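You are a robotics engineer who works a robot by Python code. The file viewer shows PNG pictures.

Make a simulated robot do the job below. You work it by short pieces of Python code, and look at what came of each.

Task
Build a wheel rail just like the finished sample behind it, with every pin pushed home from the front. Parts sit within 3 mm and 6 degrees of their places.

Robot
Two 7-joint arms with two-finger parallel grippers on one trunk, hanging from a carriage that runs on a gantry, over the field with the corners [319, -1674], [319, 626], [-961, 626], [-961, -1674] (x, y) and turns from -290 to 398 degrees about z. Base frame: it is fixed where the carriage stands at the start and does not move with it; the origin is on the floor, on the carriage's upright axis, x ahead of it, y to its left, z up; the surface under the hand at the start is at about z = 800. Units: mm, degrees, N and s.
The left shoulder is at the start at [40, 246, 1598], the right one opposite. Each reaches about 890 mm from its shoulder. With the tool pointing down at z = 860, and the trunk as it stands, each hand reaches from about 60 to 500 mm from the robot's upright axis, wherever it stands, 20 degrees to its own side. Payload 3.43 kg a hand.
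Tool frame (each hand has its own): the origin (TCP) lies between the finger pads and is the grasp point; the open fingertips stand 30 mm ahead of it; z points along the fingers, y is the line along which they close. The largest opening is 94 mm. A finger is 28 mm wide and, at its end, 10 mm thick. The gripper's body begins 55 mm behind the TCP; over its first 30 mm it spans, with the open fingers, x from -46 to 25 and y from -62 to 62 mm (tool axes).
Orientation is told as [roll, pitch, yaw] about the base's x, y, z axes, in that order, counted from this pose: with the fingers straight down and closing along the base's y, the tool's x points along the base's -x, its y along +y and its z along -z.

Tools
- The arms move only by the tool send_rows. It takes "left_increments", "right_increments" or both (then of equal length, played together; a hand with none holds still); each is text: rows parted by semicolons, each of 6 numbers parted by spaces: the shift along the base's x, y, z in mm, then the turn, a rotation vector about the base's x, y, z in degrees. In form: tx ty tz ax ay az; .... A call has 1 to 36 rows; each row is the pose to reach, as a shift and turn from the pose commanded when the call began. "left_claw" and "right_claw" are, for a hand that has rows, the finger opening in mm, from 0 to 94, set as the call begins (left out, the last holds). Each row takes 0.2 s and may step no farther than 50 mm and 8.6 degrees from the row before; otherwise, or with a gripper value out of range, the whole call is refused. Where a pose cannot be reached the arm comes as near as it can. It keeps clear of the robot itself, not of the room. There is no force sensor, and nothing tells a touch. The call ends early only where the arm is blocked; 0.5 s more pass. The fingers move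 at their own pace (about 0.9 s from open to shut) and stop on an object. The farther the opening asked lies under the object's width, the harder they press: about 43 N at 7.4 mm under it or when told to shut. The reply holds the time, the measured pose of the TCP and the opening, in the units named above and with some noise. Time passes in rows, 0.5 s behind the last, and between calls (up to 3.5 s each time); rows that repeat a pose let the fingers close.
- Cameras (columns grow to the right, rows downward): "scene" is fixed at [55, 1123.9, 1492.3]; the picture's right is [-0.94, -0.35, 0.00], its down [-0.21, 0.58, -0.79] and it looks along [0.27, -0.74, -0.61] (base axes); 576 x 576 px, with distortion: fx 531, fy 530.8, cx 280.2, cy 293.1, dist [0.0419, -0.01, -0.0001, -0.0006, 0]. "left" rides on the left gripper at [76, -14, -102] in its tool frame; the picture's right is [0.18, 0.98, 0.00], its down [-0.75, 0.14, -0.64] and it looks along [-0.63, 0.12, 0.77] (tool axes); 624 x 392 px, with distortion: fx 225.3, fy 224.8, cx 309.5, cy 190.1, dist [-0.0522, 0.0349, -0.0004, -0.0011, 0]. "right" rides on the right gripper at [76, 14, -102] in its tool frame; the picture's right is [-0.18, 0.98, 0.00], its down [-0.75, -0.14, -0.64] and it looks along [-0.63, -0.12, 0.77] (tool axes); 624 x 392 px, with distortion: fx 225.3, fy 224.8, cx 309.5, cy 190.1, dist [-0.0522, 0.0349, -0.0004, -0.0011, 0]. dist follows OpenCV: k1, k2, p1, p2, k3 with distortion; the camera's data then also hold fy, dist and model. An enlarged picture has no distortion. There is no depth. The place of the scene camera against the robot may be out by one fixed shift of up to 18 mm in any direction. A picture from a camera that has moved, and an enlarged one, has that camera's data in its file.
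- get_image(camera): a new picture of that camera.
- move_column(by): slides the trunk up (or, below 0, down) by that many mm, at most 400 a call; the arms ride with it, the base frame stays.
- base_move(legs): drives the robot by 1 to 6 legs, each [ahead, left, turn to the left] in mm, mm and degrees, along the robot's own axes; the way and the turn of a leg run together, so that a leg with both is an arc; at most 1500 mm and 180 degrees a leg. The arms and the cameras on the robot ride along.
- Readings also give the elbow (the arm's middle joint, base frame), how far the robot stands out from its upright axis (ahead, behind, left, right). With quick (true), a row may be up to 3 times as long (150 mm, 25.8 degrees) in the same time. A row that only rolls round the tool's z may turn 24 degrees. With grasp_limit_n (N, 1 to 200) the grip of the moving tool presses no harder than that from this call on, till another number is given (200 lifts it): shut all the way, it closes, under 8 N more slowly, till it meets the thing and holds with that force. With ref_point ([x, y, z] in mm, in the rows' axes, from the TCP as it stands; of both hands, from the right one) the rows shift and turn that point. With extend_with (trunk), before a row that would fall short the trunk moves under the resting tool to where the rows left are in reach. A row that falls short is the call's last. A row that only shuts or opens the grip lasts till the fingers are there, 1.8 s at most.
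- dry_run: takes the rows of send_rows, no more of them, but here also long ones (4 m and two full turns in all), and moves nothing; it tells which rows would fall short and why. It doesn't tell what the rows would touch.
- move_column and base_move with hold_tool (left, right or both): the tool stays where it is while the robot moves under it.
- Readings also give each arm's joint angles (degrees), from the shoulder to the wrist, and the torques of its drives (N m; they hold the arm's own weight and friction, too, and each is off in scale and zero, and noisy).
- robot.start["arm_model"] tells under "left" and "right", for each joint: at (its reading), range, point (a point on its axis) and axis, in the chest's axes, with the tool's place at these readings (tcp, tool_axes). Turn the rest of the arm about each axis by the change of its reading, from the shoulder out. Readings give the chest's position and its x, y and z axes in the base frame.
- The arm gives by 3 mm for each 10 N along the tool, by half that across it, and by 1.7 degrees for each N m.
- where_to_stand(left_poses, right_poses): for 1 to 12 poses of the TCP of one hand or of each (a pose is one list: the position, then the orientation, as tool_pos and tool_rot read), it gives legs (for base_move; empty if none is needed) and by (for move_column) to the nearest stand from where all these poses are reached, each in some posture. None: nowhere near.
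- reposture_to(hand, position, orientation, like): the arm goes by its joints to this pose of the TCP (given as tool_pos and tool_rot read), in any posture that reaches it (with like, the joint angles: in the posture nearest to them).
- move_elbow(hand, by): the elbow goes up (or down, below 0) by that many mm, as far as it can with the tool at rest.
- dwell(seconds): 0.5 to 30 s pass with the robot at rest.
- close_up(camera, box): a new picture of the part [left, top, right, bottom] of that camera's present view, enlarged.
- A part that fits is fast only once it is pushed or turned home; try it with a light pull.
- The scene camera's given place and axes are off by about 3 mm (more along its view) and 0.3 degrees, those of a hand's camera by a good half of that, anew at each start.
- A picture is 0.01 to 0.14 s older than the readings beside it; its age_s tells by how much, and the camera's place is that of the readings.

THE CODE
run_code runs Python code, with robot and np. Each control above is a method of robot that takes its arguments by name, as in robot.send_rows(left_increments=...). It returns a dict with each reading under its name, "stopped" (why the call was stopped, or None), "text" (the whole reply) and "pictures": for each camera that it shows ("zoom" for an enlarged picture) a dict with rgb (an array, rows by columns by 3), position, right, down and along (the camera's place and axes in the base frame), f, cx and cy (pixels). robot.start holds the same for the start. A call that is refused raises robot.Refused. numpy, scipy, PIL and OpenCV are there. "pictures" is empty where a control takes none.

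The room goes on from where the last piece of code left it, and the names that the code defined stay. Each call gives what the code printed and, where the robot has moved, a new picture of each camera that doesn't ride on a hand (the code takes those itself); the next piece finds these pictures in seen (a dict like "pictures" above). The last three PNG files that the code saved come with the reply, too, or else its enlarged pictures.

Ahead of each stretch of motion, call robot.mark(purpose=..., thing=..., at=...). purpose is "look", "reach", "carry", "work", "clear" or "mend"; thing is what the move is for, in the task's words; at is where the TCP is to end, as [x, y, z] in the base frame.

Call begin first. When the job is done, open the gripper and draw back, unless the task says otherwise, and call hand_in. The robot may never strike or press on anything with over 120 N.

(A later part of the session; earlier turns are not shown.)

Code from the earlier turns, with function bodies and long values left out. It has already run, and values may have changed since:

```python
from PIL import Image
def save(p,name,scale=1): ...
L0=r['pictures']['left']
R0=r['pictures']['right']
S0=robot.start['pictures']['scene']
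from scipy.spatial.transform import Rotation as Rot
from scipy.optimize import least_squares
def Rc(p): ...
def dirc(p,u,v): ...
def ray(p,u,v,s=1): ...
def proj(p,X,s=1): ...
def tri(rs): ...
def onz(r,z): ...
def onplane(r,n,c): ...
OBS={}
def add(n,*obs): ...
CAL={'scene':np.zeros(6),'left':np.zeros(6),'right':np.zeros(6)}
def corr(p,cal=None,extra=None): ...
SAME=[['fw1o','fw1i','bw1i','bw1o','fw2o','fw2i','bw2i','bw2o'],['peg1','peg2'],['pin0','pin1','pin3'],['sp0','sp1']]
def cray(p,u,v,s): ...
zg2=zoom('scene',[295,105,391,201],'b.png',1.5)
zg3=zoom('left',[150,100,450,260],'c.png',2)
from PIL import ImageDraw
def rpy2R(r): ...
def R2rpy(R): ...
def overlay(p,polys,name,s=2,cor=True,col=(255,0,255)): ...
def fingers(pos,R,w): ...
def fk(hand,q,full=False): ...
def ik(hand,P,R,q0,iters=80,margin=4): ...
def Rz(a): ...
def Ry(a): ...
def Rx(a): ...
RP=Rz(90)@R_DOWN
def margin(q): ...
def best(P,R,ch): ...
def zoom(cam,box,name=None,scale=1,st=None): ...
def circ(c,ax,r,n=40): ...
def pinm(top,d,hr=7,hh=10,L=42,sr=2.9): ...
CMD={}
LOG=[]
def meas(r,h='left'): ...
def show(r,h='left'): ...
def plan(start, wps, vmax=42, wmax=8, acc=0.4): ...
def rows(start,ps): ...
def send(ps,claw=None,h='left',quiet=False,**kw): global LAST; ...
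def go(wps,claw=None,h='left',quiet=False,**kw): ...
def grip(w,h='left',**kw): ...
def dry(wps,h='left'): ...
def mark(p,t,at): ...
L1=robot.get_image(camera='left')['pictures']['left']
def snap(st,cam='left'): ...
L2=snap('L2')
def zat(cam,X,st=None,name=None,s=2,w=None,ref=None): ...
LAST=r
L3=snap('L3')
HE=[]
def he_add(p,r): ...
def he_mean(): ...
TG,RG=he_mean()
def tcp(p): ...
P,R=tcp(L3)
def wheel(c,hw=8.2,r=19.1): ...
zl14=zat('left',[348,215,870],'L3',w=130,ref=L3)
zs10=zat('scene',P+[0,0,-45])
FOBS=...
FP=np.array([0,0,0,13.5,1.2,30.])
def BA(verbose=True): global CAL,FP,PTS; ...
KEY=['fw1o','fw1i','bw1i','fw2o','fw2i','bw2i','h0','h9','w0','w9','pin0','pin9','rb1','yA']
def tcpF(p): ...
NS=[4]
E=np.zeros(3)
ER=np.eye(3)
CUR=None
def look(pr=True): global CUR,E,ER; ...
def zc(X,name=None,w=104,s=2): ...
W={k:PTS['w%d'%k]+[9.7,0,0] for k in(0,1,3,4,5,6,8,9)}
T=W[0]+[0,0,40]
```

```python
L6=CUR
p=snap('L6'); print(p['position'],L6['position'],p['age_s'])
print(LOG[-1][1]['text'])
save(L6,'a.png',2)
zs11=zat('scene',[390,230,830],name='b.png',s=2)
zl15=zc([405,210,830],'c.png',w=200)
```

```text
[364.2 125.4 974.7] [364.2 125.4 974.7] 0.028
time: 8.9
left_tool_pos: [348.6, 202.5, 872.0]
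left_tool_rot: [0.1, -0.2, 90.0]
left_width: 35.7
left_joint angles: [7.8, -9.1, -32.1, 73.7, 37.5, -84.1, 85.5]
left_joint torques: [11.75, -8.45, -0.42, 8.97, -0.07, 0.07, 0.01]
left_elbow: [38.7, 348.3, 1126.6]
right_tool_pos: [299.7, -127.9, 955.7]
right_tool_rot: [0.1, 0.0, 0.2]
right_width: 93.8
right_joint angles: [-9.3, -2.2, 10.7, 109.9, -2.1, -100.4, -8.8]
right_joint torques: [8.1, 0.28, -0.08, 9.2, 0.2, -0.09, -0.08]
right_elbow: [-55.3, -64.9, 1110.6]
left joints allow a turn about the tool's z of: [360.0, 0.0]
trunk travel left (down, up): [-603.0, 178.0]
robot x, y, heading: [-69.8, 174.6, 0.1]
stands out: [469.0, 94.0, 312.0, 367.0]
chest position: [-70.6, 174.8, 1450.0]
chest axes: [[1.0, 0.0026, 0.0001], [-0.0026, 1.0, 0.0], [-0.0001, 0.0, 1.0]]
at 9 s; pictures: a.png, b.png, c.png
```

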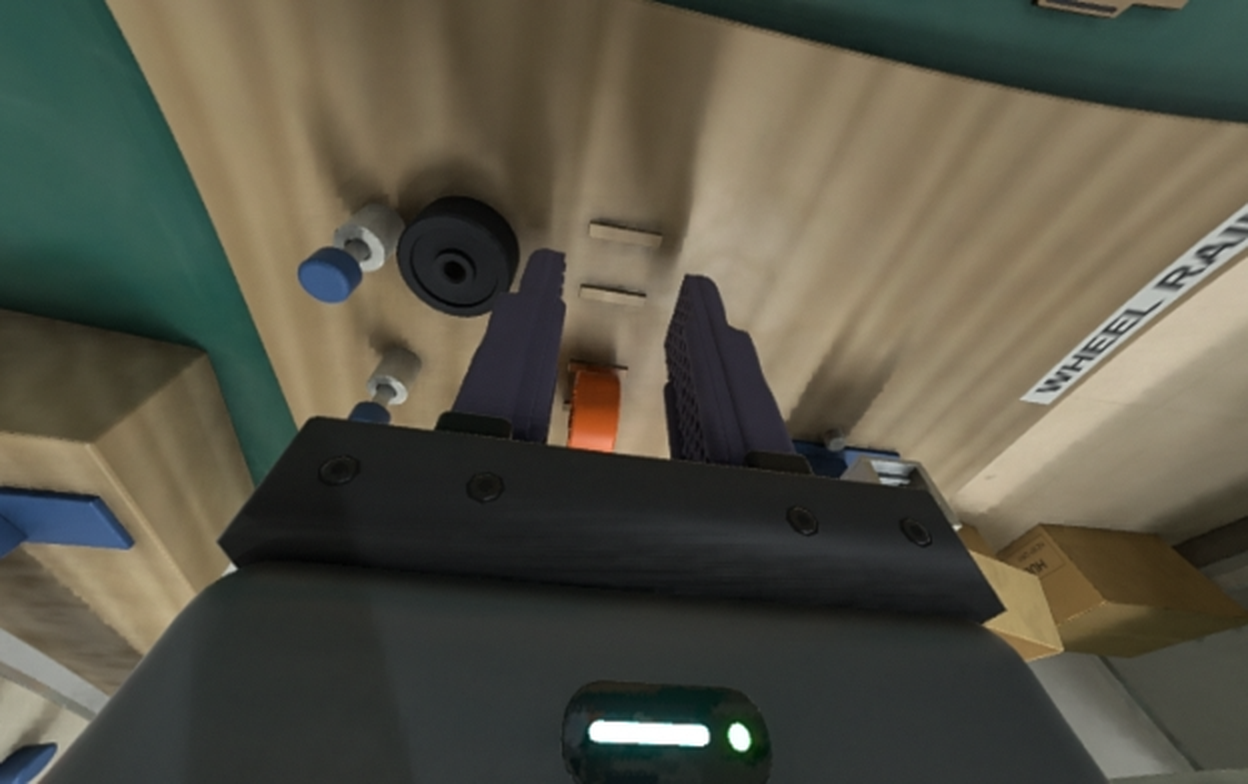

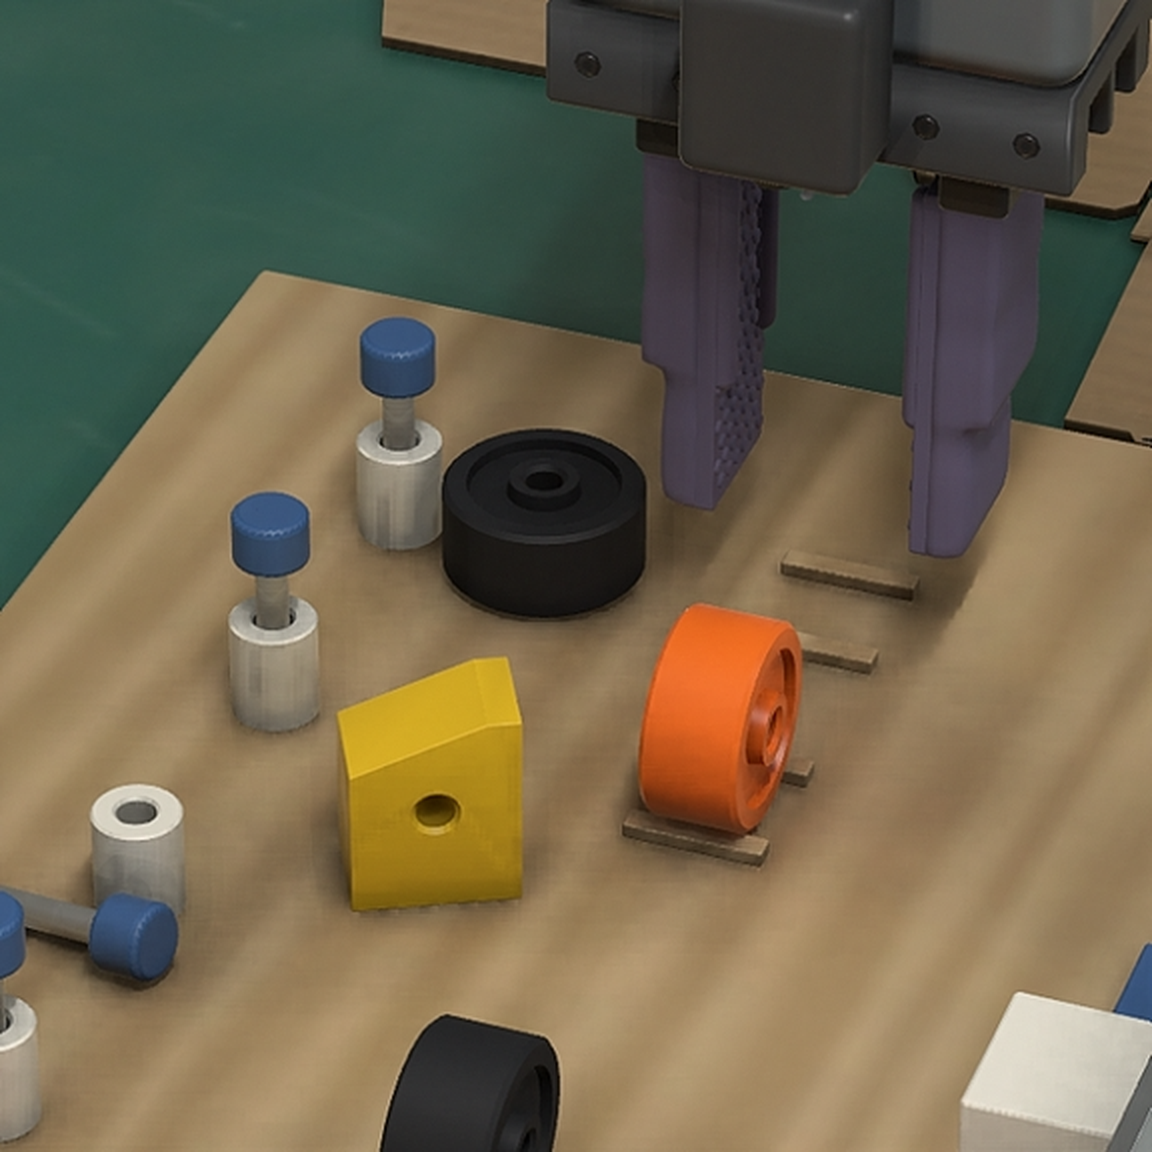

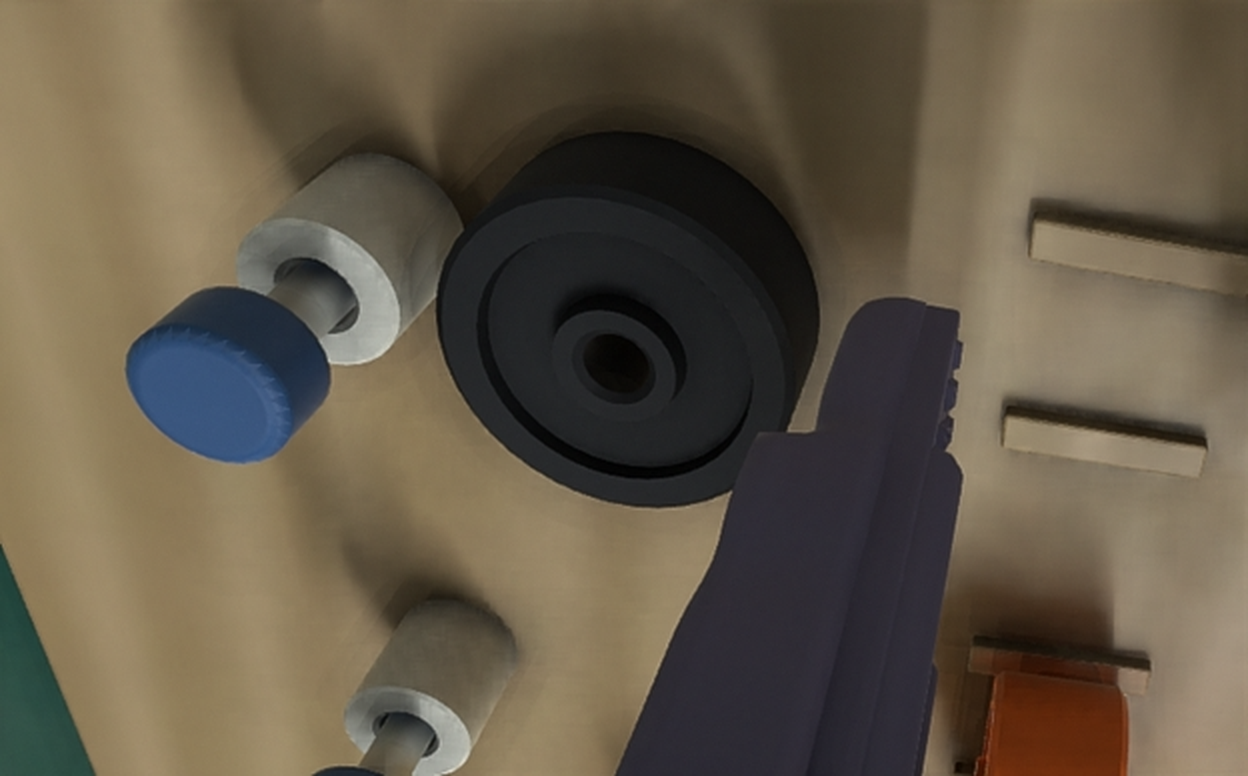

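```python
SETS={}
def regset(p,pos,rot,cmd=None):
    P,R=tcp(p); P2,R2=np.array(pos,float),rpy2R(rot)
    SETS[p['set']]=dict(P=(P+P2)/2,R=Rot.from_matrix(np.array([R,R2])).mean().as_matrix(),cmd=cmd,Pc=P,Pr=P2)
regset(L0,[247.0,304.4,1124.4],[-.1,0,-.1]); regset(L1,[175.3,478.4,1124.2],[-.1,0,0])
regset(L2,[347.1,202.8,1092.9],[.1,-.2,90],np.array([347,202.7,1090])); regset(L3,[346.7,203.3,944.7],[0,-.2,89.9],np.array([347,202.7,942])); regset(L6,[348.6,202.5,872.0],[.1,-.2,90],CMD['left'][0])
add('pin0',(zl15,205,395,2))
add('ck1',(zl15,1030,258,2),(zs11,781,567,2)); add('ck2',(zl15,1002,444,2)); add('ck3',(zl15,1201,475,2),(zs11,872,662,2))
add('fw',(zl15,614,366,2),(zs11,544,480,2))
# tool-fixed points seen by the scene camera: (name, picture,u,v,s,set)
TOBS=[('s1',zs10,324,30,2,'L3'),('s2',zs10,678,90,2,'L3'),('s3',zs10,783,107,2,'L3'),('s1',zs11,587,64,2,'L6'),('s2',zs11,925,127,2,'L6'),('s3',zs11,1026,146,2,'L6')]
FOBS=[o[:4]+(o[4]['set'],)+o[5:] for o in FOBS if not(o[0] is zl14 and o[6]==-1)]
FOBS+=[(zs11,712,511,2,'L6',35.7,-1,-1),(zs11,910,552,2,'L6',35.7,-1,1)]
TP={'s1':np.array([-22,-38,-62.]),'s2':np.array([-22,20,-62.]),'s3':np.array([-22,38,-62.])}
HEc=np.r_[CAL['left']]; FS=np.array([13.6,1.,30.])
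def BA(verbose=KEY):
    global CAL,PTS,FS,TP
    names=[n for n in OBS if len({o[0]['set'] for o in OBS[n]})>1]; sets=[s for s in SETS if any(o[0]['set']==s for n in names for o in OBS[n]) or any(o[4]==s for o in FOBS) or any(o[5]==s for o in TOBS)]; tn=list(TP)
    X0=np.array([PTS[n] if n in PTS else tri([ray(corr(o[0]),*o[1:]) for o in OBS[n]])[0] for n in names])
    ci=lambda p: 0 if p['cam']=='scene' else 1 if p['cam']=='right' else 2+sets.index(p['set'])
    dd=lambda p,u,v,s: dirc(p,(u+.5)/s-.5,(v+.5)/s-.5)[:2]
    oc=[];od=[];ow=[];op=[];lab=[]
    for i,n in enumerate(names):
        for o in OBS[n]: oc.append(ci(o[0])); od.append(dd(*o)); ow.append(o[0]['f']*o[3]/1.5); op.append(i); lab.append((n,o[0]['set']))
    k=len(names)
    for o in FOBS: oc.append(ci(o[0])); od.append(dd(*o[:4])); ow.append(o[0]['f']*o[3]/(2 if o[0]['cam']=='scene' else 3)); op.append(k); k+=1; lab.append(('F',o[0]['cam'][0]+o[4]))
    for o in TOBS: oc.append(ci(o[1])); od.append(dd(*o[1:5])); ow.append(o[1]['f']*o[4]/1.2); op.append(k); k+=1; lab.append(('T',o[0]+o[5]))
    oc,od,ow,op=map(np.array,(oc,od,ow,op)); ns=len(sets); SP=np.array([SETS[s]['P'] for s in sets]); SR=np.array([SETS[s]['R'] for s in sets])
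    fi=np.array([sets.index(o[4]) for o in FOBS]); fa=np.array([o[5:] for o in FOBS],float); ti=np.array([sets.index(o[5]) for o in TOBS]); tj=np.array([tn.index(o[0]) for o in TOBS])
    rv=lambda a: Rot.from_rotvec(np.radians(a)).as_matrix(); RS,RR=Rc(S0),Rc(R0)
    def un(x): return x[:6],x[6:12],x[12:18],x[18:21],x[21:21+6*ns].reshape(-1,6),x[21+6*ns:21+6*ns+3*len(tn)].reshape(-1,3),x[21+6*ns+3*len(tn):].reshape(-1,3)
    G=[[names.index(n) for n in g if n in names] for g in SAME]
    def f(x,det=False):
        cs,cl,cr,fs,ex,tp,X=un(x); TPs=SP+ex[:,:3]; TRs=rv(ex[:,3:])@SR
        Co=np.vstack([S0['position']+RS@cs[:3],R0['position']+RR@cr[:3],TPs+TRs@(TG+RG@cl[:3])])
        CR=np.concatenate([[RS@rv(cs[3:])],[RR@rv(cr[3:])],TRs@RG@rv(cl[3:])])
        Fl=np.c_[fa[:,1]*fs[0],fa[:,2]*(fa[:,0]/2+fs[1]),np.full(len(fa),fs[2])]
        A=np.vstack([X,TPs[fi]+np.einsum('nij,nj->ni',TRs[fi],Fl),TPs[ti]+np.einsum('nij,nj->ni',TRs[ti],tp[tj])])
        c=np.einsum('ni,nij->nj',A[op]-Co[oc],CR[oc]); e=(c[:,:2]/c[:,2:]-od)
        if det: return e*c[:,2:],TPs,TRs
        return np.concatenate([(e*ow[:,None]).ravel(),cs/[10,10,10,.3,.3,.3],cl/[1.7,1.7,2.5,.2,.2,.2],cr/[1.9,1.9,2.6,.2,.2,.2],(fs-[13.7,1,30])/[.7,1,.3],(ex/[.55,.55,.55,.07,.07,.07]).ravel(),((tp-np.array(list(TP.values())))/30).ravel()]+[(X[g,2]-X[g,2].mean())/.15 for g in G])
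    x0=np.r_[CAL['scene'],CAL['left'],CAL['right'],FS,np.zeros(6*ns),np.array(list(TP.values())).ravel(),X0.ravel()]
    s=least_squares(f,x0,loss='soft_l1',f_scale=2)
    cs,cl,cr,FS,ex,tp,X=un(s.x); CAL=dict(scene=cs.copy(),left=cl.copy(),right=cr.copy()); PTS=dict(zip(names,X)); TP=dict(zip(tn,tp))
    sd=np.sqrt(np.diag(np.linalg.inv(s.jac.T@s.jac))); sdX=un(sd)[-1]; e,TPs,TRs=f(s.x,True)
    print(CAL,'cost %.1f'%s.cost,'FS',FS,TP)
    for i,sn in enumerate(sets):
        S=SETS[sn]; S['Pt'],S['Rt']=TPs[i],TRs[i]; print(sn,TPs[i],R2rpy(TRs[i]),'cam-true',S['Pc']-TPs[i],'read-true',S['Pr']-TPs[i],'true-cmd',None if S['cmd'] is None else TPs[i]-S['cmd'])
    for n in ['F','T']+[n for n in names if verbose is True or n in verbose]:
        print(n,PTS.get(n),sdX[names.index(n)] if n in names else '',[(l[1],np.round(x,2).tolist()) for l,x in zip(lab,e) if l[0]==n])
BA(KEY+['fw','ck1','ck3'])
```

```text
{'scene': array([-9.15,  3.96,  2.15,  0.39, -0.33, -0.19]), 'left': array([-0.27,  0.17,  4.61, -0.14,  0.  ,  0.08]), 'right': array([ 0.53, -1.09,  1.6 , -0.16, -0.14, -0.23])} cost 57.5 FS [13.4   0.84 29.93] {'s1': array([-21.63, -40.73, -62.59]), 's2': array([-21.36,  20.43, -62.54]), 's3': array([-23.76,  38.94, -63.99])}
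L0 [ 247.02  304.28 1125.12] [-0.06 -0.06 -0.13] cam-true [ 0.22 -0.74  0.43] read-true [-0.02  0.12 -0.72] true-cmd None
L1 [ 174.97  478.93 1124.89] [-0.07 -0.07  0.02] cam-true [-0.54  0.62  0.3 ] read-true [ 0.33 -0.53 -0.69] true-cmd None
L2 [ 346.99  203.09 1092.37] [ 0.02 -0.2  89.97] cam-true [-0.39  0.65 -0.37] read-true [ 0.11 -0.29  0.53] true-cmd [-0.01  0.39  2.37]
L3 [347.28 202.74 944.41] [ 0.03 -0.15 89.87] cam-true [ 0.37  0.48 -0.79] read-true [-0.58  0.56  0.29] true-cmd [0.28 0.04 2.41]
L6 [349.17 202.61 871.89] [ 0.07 -0.22 89.95] cam-true [ 1.11 -0.59  0.7 ] read-true [-0.57 -0.11  0.11] true-cmd [ 0.37 -0.32  1.2 ]
F None  [('lL3', [-0.02, 0.04]), ('lL3', [-0.06, 0.02]), ('lL0', [0.02, -0.14]), ('lL0', [-0.16, 0.17]), ('lL0', [0.39, 0.1]), ('lL0', [-0.17, -0.38]), ('sL3', [-0.02, 0.11]), ('sL3', [0.11, 0.19]), ('sL0', [0.14, -0.18]), ('sL6', [0.14, 0.05]), ('sL6', [-0.14, 0.02])]
T None  [('s1L3', [0.06, 0.0]), ('s2L3', [-0.03, -0.0]), ('s3L3', [0.02, 0.0]), ('s1L6', [-0.06, -0.0]), ('s2L6', [0.03, 0.0]), ('s3L6', [-0.02, -0.0])]
fw1o [209.64 251.37 880.49] [0.37 0.38 0.53] [('L0', [0.09, 0.09]), ('S', [0.1, 0.11]), ('L1', [-0.12, -0.0]), ('L2', [0.06, -0.06]), ('L3', [0.06, -0.02])]
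fw1i [213.2  251.39 880.53] [0.37 0.38 0.53] [('L0', [0.03, 0.03]), ('S', [0.17, 0.03]), ('L1', [0.0, -0.05]), ('L2', [-0.09, -0.0]), ('L3', [0.03, -0.07])]
bw1i [234.91 251.39 880.41] [0.35 0.36 0.53] [('L0', [0.04, 0.13]), ('S', [0.09, 0.01]), ('L1', [-0.25, -0.12]), ('L2', [0.11, -0.01]), ('L3', [-0.02, 0.1])]
fw2o [209.45 730.85 880.51] [0.84 0.94 0.53] [('L0', [-0.04, 0.17]), ('S', [0.15, 0.05]), ('L1', [0.05, -0.13])]
fw2i [213.11 730.92 880.44] [0.83 0.94 0.53] [('L0', [0.08, -0.03]), ('S', [-0.05, -0.08]), ('L1', [-0.06, 0.05])]
bw2i [234.77 730.59 880.58] [0.83 0.93 0.53] [('L0', [-0.08, -0.0]), ('S', [0.04, 0.15]), ('L1', [-0.05, -0.02])]
pin0 [434.19 203.26 856.35] [0.4  0.39 0.6 ] [('L0', [0.03, 0.16]), ('S', [-0.09, -0.09]), ('R0', [0.08, 0.09]), ('L2', [-0.11, -0.03]), ('L3', [0.17, -0.12]), ('L6', [0.08, -0.01])]
yA [372.47 302.88 851.94] [0.36 0.38 0.63] [('L0', [-0.3, -0.11]), ('S', [-0.15, 0.23]), ('R0', [0.1, 0.03])]
w0 [339.45 203.31 833.93] [0.41 0.42 0.6 ] [('S', [-0.17, -0.34]), ('L0', [0.06, -0.09])]
w9 [338.8  761.37 833.96] [0.9  0.98 0.59] [('S', [-0.14, -0.07]), ('L0', [0.02, -0.21])]
pin9 [433.34 760.49 856.33] [0.93 0.99 0.6 ] [('L0', [-0.06, 0.29]), ('S', [0.15, 0.13])]
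rb1 [462.64 510.73 813.85] [0.64 0.66 0.69] [('S', [0.07, -0.33]), ('R0', [0.09, 0.05])]
h0 [209.68 274.75 872.5 ] [0.42 0.47 0.6 ] [('L1', [-0.04, 0.02]), ('S', [-0.01, 0.1])]
h9 [209.34 706.94 872.51] [0.82 0.89 0.59] [('L1', [-0.07, 0.08]), ('S', [0.06, 0.06])]
ck1 [361.65 193.29 816.59] [0.39 0.41 0.67] [('L6', [-0.07, 0.01]), ('S', [0.17, 0.02])]
ck3 [336.07 217.36 817.27] [0.38 0.42 0.65] [('L6', [-0.06, 0.0]), ('S', [0.13, 0.0])]
fw [404.14 206.08 834.02] [0.39 0.41 0.65] [('L6', [-0.02, 0.0]), ('S', [0.05, 0.02])]
at 9 s; pictures: none, as the robot has not moved
```

```python
E0=np.array([.2,0,1.7])
def world():
    global W,ST,HOLE,ZW
    W={k:PTS['w%d'%k]+[9.7,0,0] for k in(0,1,3,4,5,6,8,9)}
    HOLE=[PTS['h0']+(PTS['h9']-PTS['h0'])*i/9 for i in range(10)]
    c1=(PTS['fw1i']+PTS['bw1i'])/2; c2=(PTS['fw2i']+PTS['bw2i'])/2; ZW=(c1[2]+c2[2])/2
    ST=[np.array([np.interp(h[1],[c1[1],c2[1]],[c1[0],c2[0]]),h[1],h[2]]) for h in HOLE]
world(); print(W,ST[0],ST[9],ZW)
def look(pr=True):
    global CUR
    NS[0]+=1; p=snap('L%d'%NS[0]); CUR=p; regset(p,LAST['left_tool_pos'],LAST['left_tool_rot'],CMD['left'][0].copy()); S=SETS[p['set']]
    if pr: print(p['set'],'TCP',S['P'],'rpy',R2rpy(S['R']),'minus cmd',S['P']-CMD['left'][0],np.degrees(Rot.from_matrix(S['R']@CMD['left'][1].T).as_rotvec()),'w',LAST['left_width'])
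    return p
def hcam(p,P=None,R=None):
    # hand picture with the calibrated camera pose for a tool pose
    S=SETS[p['set']]; P=S.get('Pt',S['P']) if P is None else P; R=S.get('Rt',S['R']) if R is None else R
    q=dict(p); q['position']=P+R@TG; q['right'],q['down'],q['along']=(R@RG).T; return corr(q)
def rail():
    out=[]
    for a,b in(('fw1o','fw2o'),('fw1i','fw2i'),('bw1i','bw2i'),('bw1o','bw2o')): out.append(np.linspace(PTS[a],PTS[b],97))
    return out
def overlay(p,polys,name,s=2,cor=True,col=(255,0,255)):
    im=Image.fromarray(p['rgb']).resize((int(p['rgb'].shape[1]*s),int(p['rgb'].shape[0]*s)),Image.LANCZOS); d=ImageDraw.Draw(im)
    q=p if not cor else hcam(p) if p['cam']=='left' else corr(p)
    for P in polys:
        P=np.array(P,float); P=P[(P-q['position'])@q['along']>20]
        if len(P)==0: continue
        uv=proj(q,P,s)
        if len(uv)==1: u,v=uv[0]; d.line([u-5,v,u+5,v],fill=col); d.line([u,v-5,u,v+5],fill=col)
        else: d.line([tuple(x) for x in uv],fill=col,width=1)
    im.save(name)
T=W[1]+[0,0,40]; mark('reach','orange wheel',T)
go([(T-E0,RP,0,25)])
grip(0,grasp_limit_n=25); look()
overlay(zat('scene',T-[0,0,30]),wheel(W[1]),'a.png',2)
overlay(zc(T-[0,0,35],w=130),wheel(W[1]),'b.png',2)
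```

```text
{0: array([349.15, 203.31, 833.93]), 1: array([349.07, 265.13, 833.93]), 3: array([349.05, 388.94, 834.06]), 4: array([348.85, 451.18, 833.93]), 5: array([349.03, 513.53, 833.91]), 6: array([348.96, 575.17, 833.96]), 8: array([348.85, 699.37, 833.97]), 9: array([348.5 , 761.37, 833.96])} [224.05 274.75 872.5 ] [223.95 706.94 872.51] 880.4899906853975
t=10.2 left P=[350.  265.5 874.9] rot=[0.1, -0.1, 89.9] w=35.7 q=[4.6, -4.8, -26.4, 80.4, 36.0, -86.0, 80.5] chest=[-70.7, 174.8, 1450.0] stopped=None | err=[1.13 0.37 2.67] [ 0.1  0.1 -0.1]
t=11.5 left P=[348.4 265.5 875. ] rot=[0.1, -0.1, 89.9] w=17.5 q=[4.5, -4.7, -26.4, 80.6, 36.0, -86.1, 80.4] chest=[-70.7, 174.8, 1450.0] stopped=None | err=[-0.47  0.37  2.77] [ 0.1  0.1 -0.1]
L7 TCP [348.72 266.01 874.26] rpy [ 0.11 -0.13 89.87] minus cmd [-0.16  0.88  2.03] [ 0.13  0.1  -0.13] w 17.5
at 12 s; pictures: scene, a.png, b.png
```

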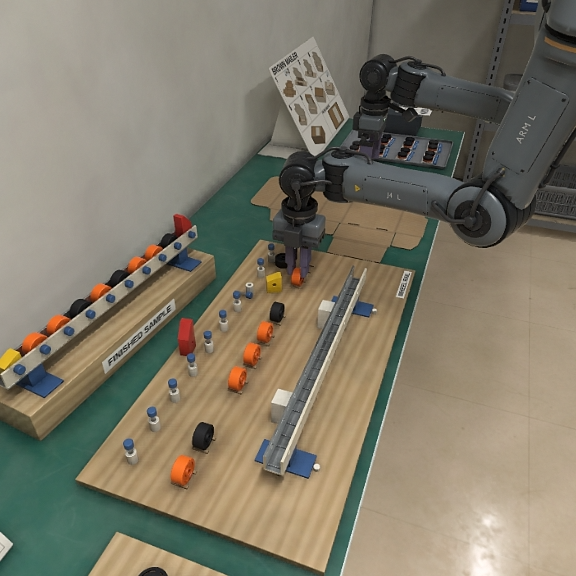

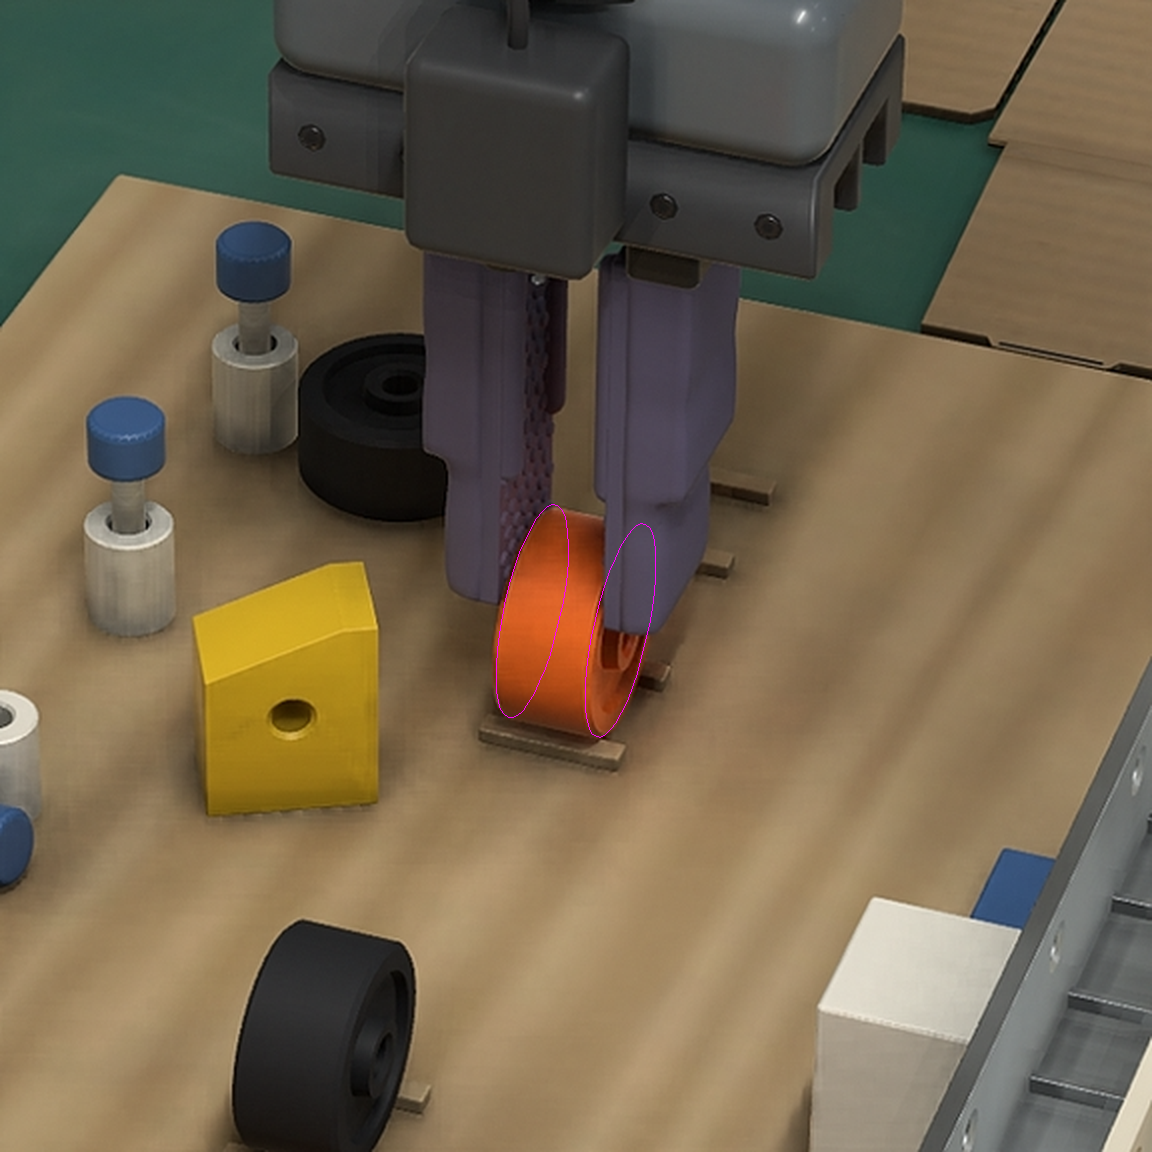

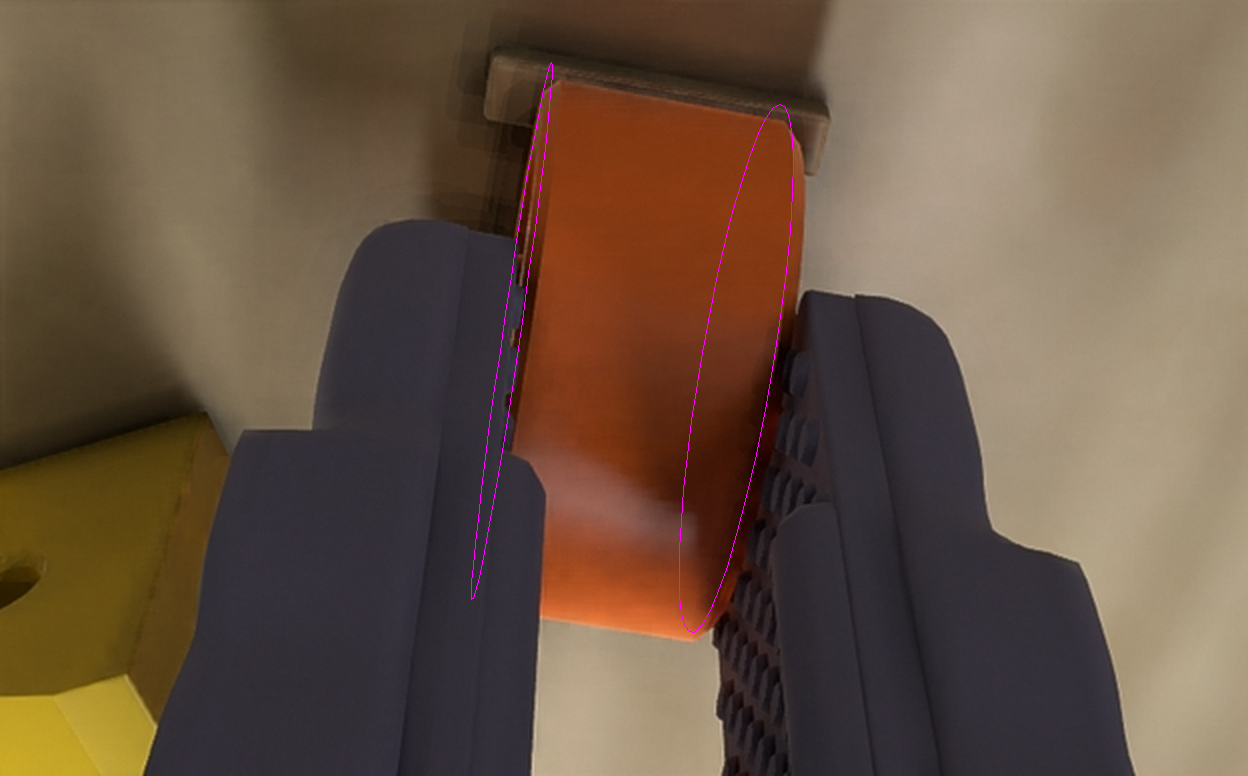

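```python
def carry(T,zh,blend=45,R=None,**kw):
    P=CMD['left'][0]
    return go([([P[0],P[1],zh],None,blend),([T[0],T[1],zh],R,blend*.6),(T,R,0,25)],**kw)
T=ST[2]+[0,0,72]; mark('carry','orange wheel',ST[2]+[0,0,40])
carry(T-E0,958); look()
def held(c): S=SETS[CUR['set']]; return S['P']+S['R']@np.array(c,float)
overlay(zat('scene',ST[2]+[0,0,35]),wheel(held([0,0,40]))+rail(),'a.png',2)
overlay(zc(T-[0,0,45],w=160),wheel(held([0,0,40]))+rail(),'b.png',2)
```

```text
t=13.9 left P=[225.  372.  945.3] rot=[0.1, -0.1, 89.9] w=17.5 q=[-15.5, 15.9, -27.9, 117.1, 45.5, -98.6, 75.8] chest=[-70.7, 174.8, 1450.0] stopped=None | err=[1.17 1.21 2.5 ] [ 0.1  0.1 -0.1]
L8 TCP [225.06 372.18 945.1 ] rpy [ 0.08 -0.16 89.83] minus cmd [1.23 1.38 2.29] [ 0.16  0.08 -0.17] w 17.5
at 14 s; pictures: scene, a.png, b.png
```

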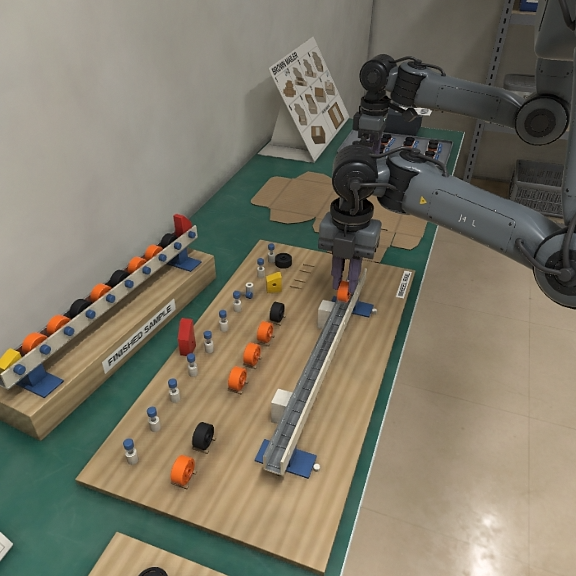

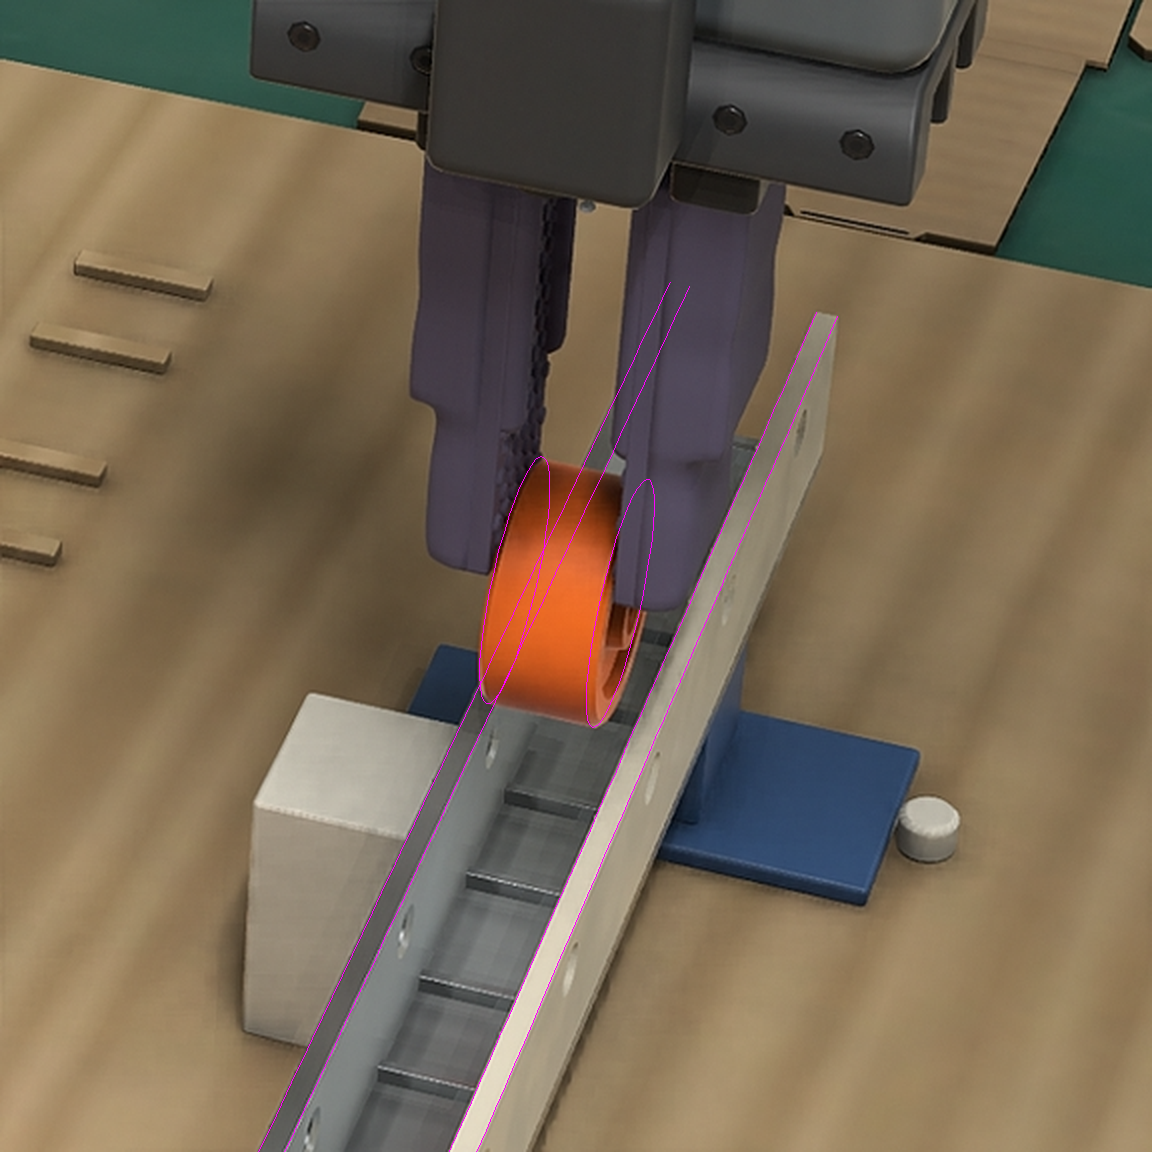

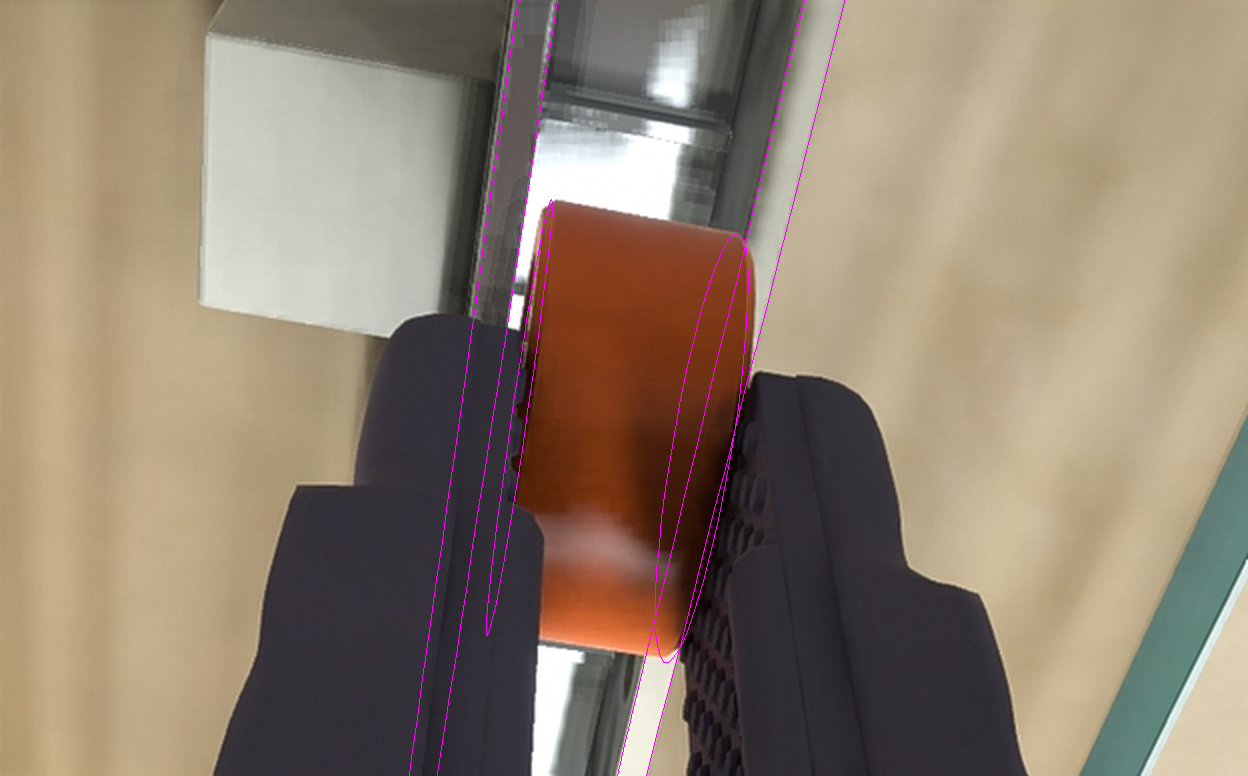

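```python
from scipy.ndimage import map_coordinates, gaussian_filter
def raildx(z,y0,y1):
    q=hcam(z); g=gaussian_filter(z['rgb'].astype(float).mean(2),.7); ys=np.linspace(y0,y1,40); dxs=np.arange(-3,3.01,.05); sc=np.zeros((4,len(dxs)))
    for k,Ln in enumerate(rail()):
        B=np.c_[np.interp(ys,Ln[:,1],Ln[:,0]),ys,np.full(40,ZW)]
        for j,dx in enumerate(dxs):
            a=proj(q,B+[dx-.2,0,0]); b=proj(q,B+[dx+.2,0,0])
            sc[k,j]=abs(np.mean(map_coordinates(g,a[:,::-1].T,order=1,mode='nearest')-map_coordinates(g,b[:,::-1].T,order=1,mode='nearest')))
    t=np.sqrt(sc).sum(0); return dxs[t.argmax()],[round(float(dxs[s.argmax()]),2) for s in sc]
z=zc(ST[2]+[0,-25,8],w=160); dx,dd=raildx(z,ST[2][1]-45,ST[2][1]-15); print(dx,dd)
S=SETS[CUR['set']]; Ex=S['P']-CMD['left'][0]-[dx,0,0]; Ex[1]=(Ex[1]+.5)/2; Ex[2]=2.0; print(Ex)
T=ST[2]+[0,0,40.3]
go([([T[0]-Ex[0],T[1]-Ex[1],CMD['left'][0][2]-5],RP,3,12),(T-Ex,RP,0,12)]); look()
mark('clear','orange wheel',T)
grip(36); look()
overlay(zat('scene',ST[2]+[0,0,15]),wheel(ST[2])+rail(),'a.png',2)
overlay(zc(T-[0,0,35],w=160),wheel(ST[2])+rail(),'b.png',2)
```

```text
0.1499999999999888 [2.85, 0.15, 0.1, 0.55]
[1.08 0.94 2.  ]
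t=15.1 left P=[222.5 370.  913.9] rot=[0.1, -0.1, 89.9] w=17.5 q=[-17.3, 10.5, -24.5, 111.8, 45.3, -92.8, 71.0] chest=[-70.7, 174.9, 1450.1] stopped=None | err=[-0.44  0.15  3.1 ] [ 0.1  0.1 -0.1]
L9 TCP [222.59 369.93 913.72] rpy [ 0.09 -0.14 89.83] minus cmd [-0.36  0.08  2.91] [ 0.14  0.09 -0.17] w 17.5
t=15.8 left P=[222.5 370.1 913.7] rot=[0.1, -0.2, 89.9] w=36.4 q=[-17.3, 10.5, -24.5, 111.8, 45.3, -92.7, 71.0] chest=[-70.7, 174.8, 1450.0] stopped=None | err=[-0.44  0.25  2.9 ] [ 0.2  0.1 -0.1]
L10 TCP [222.58 370.06 913.58] rpy [ 0.08 -0.2  89.82] minus cmd [-0.36  0.21  2.78] [ 0.2   0.08 -0.18] w 36.4
at 16 s; pictures: scene, a.png, b.png
```

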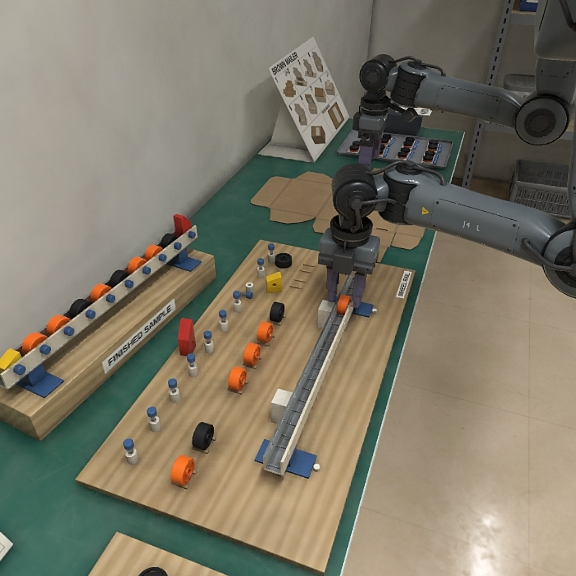

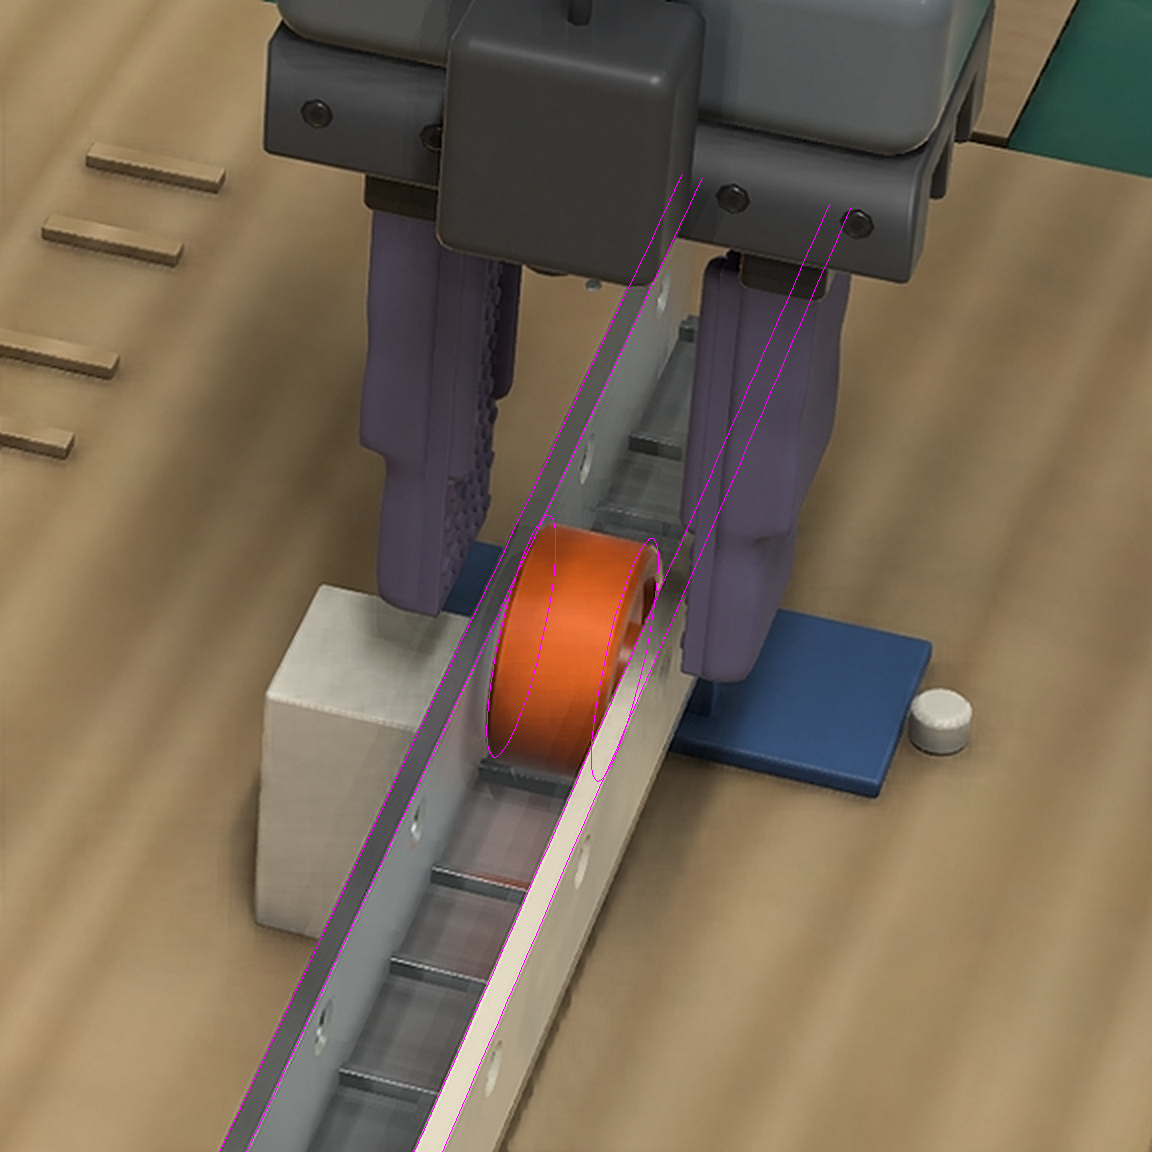

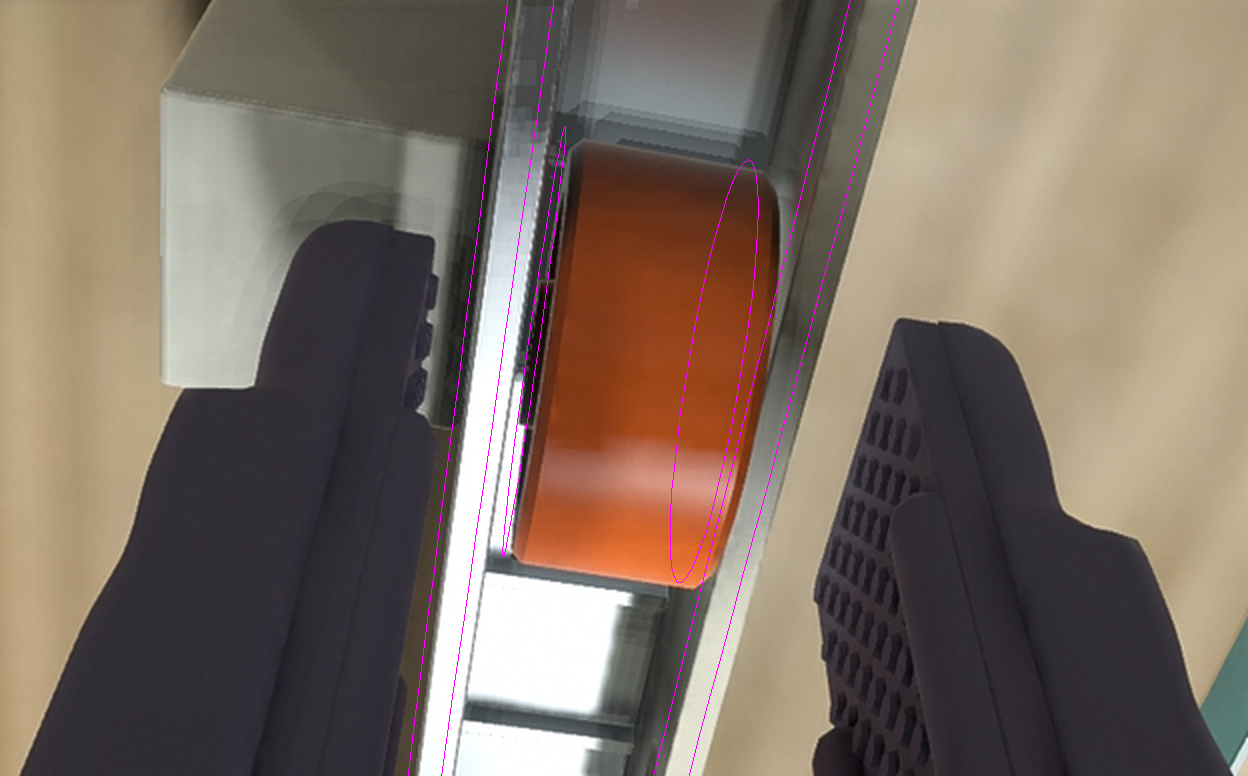

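```python
def colour(X):
    z=zat('scene',X); u,v=proj(corr(z),X)[0].round().astype(int); c=z['rgb'][v-3:v+4,u-3:u+4].reshape(-1,3).mean(0)
    return ('black' if c.max()<75 else 'orange' if c[0]>1.7*c[1] and c[0]>120 else 'other'),c
def fetch_wheel(C,col,zh=935):
    T=np.array(C)+[0,0,40]; mark('reach',col+' wheel',T); P=CMD['left'][0]
    go([([P[0],P[1],zh+6],None,12),([T[0]-E0[0],T[1],zh],RP,35),(T-E0+[0,0,18],RP,5),(T-E0,RP,0,14)],claw=36,quiet=True)
    c=colour(np.array(C)+[0,19,2]); print('seen',c)
    if c[0]!=col: raise RuntimeError('wheel not there')
    r=grip(0,grasp_limit_n=25)
    if abs(r['left_width']-17.5)>1.2: raise RuntimeError('odd width')
def place_wheel(i,col):
    T=ST[i]+[0,0,40.0]; mark('carry',col+' wheel',T)
    carry(ST[i]+[0,0,72]-[.7,.5,2],958,quiet=True); look()
    z=zc(ST[i]+[0,-25,8],w=160); dx,dd=raildx(z,ST[i][1]-45,ST[i][1]-15)
    Ex=SETS[CUR['set']]['P']-CMD['left'][0]-[dx,0,0]; Ex[0]=.7+np.clip(.8*(Ex[0]-.7),-1,1); Ex[1]=(Ex[1]+1)/3; Ex[2]=2.2; print(dx,dd,Ex)
    overlay(z,rail(),'c.png',1.3)
    if abs(LAST['left_width']-17.5)>1.2: raise RuntimeError('lost')
    go([([T[0]-Ex[0],T[1]-Ex[1],CMD['left'][0][2]-5],RP,3,12),(T-Ex,RP,0,13)])
    if LAST['left_tool_pos'][2]-T[2]>3: raise RuntimeError('held up')
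    mark('clear',col+' wheel',T); grip(36,quiet=True)
fetch_wheel(W[4],'orange'); place_wheel(3,'orange')
overlay(zat('scene',ST[3]+[0,0,15]),wheel(ST[3])+wheel(ST[2]),'a.png',1.5)
```

```text
seen ('orange', array([165.47,  67.16,  18.57]))
t=19.3 left P=[349.3 451.5 873.3] rot=[0.1, -0.1, 89.9] w=17.7 q=[1.0, -1.9, -0.7, 86.2, 37.2, -86.8, 53.4] chest=[-70.7, 174.8, 1450.0] stopped=None | err=[0.65 0.32 1.07] [ 0.1  0.1 -0.1]
L11 TCP [222.13 419.86 944.71] rpy [ 0.12 -0.13 89.84] minus cmd [-1.19  1.54  2.2 ] [ 0.13  0.12 -0.16] w 17.7
0.44999999999998774 [0.1, 0.4, -0.15, 0.55] [-0.3   0.85  2.2 ]
t=22.8 left P=[223.4 419.9 911.2] rot=[0.2, -0.1, 89.9] w=17.7 q=[-19.7, 6.9, -13.9, 112.2, 45.0, -92.3, 60.1] chest=[-70.7, 174.8, 1450.0] stopped=None | err=[-0.91  1.93  0.89] [ 0.1  0.2 -0.1]
at 24 s; pictures: scene, c.png, a.png
```

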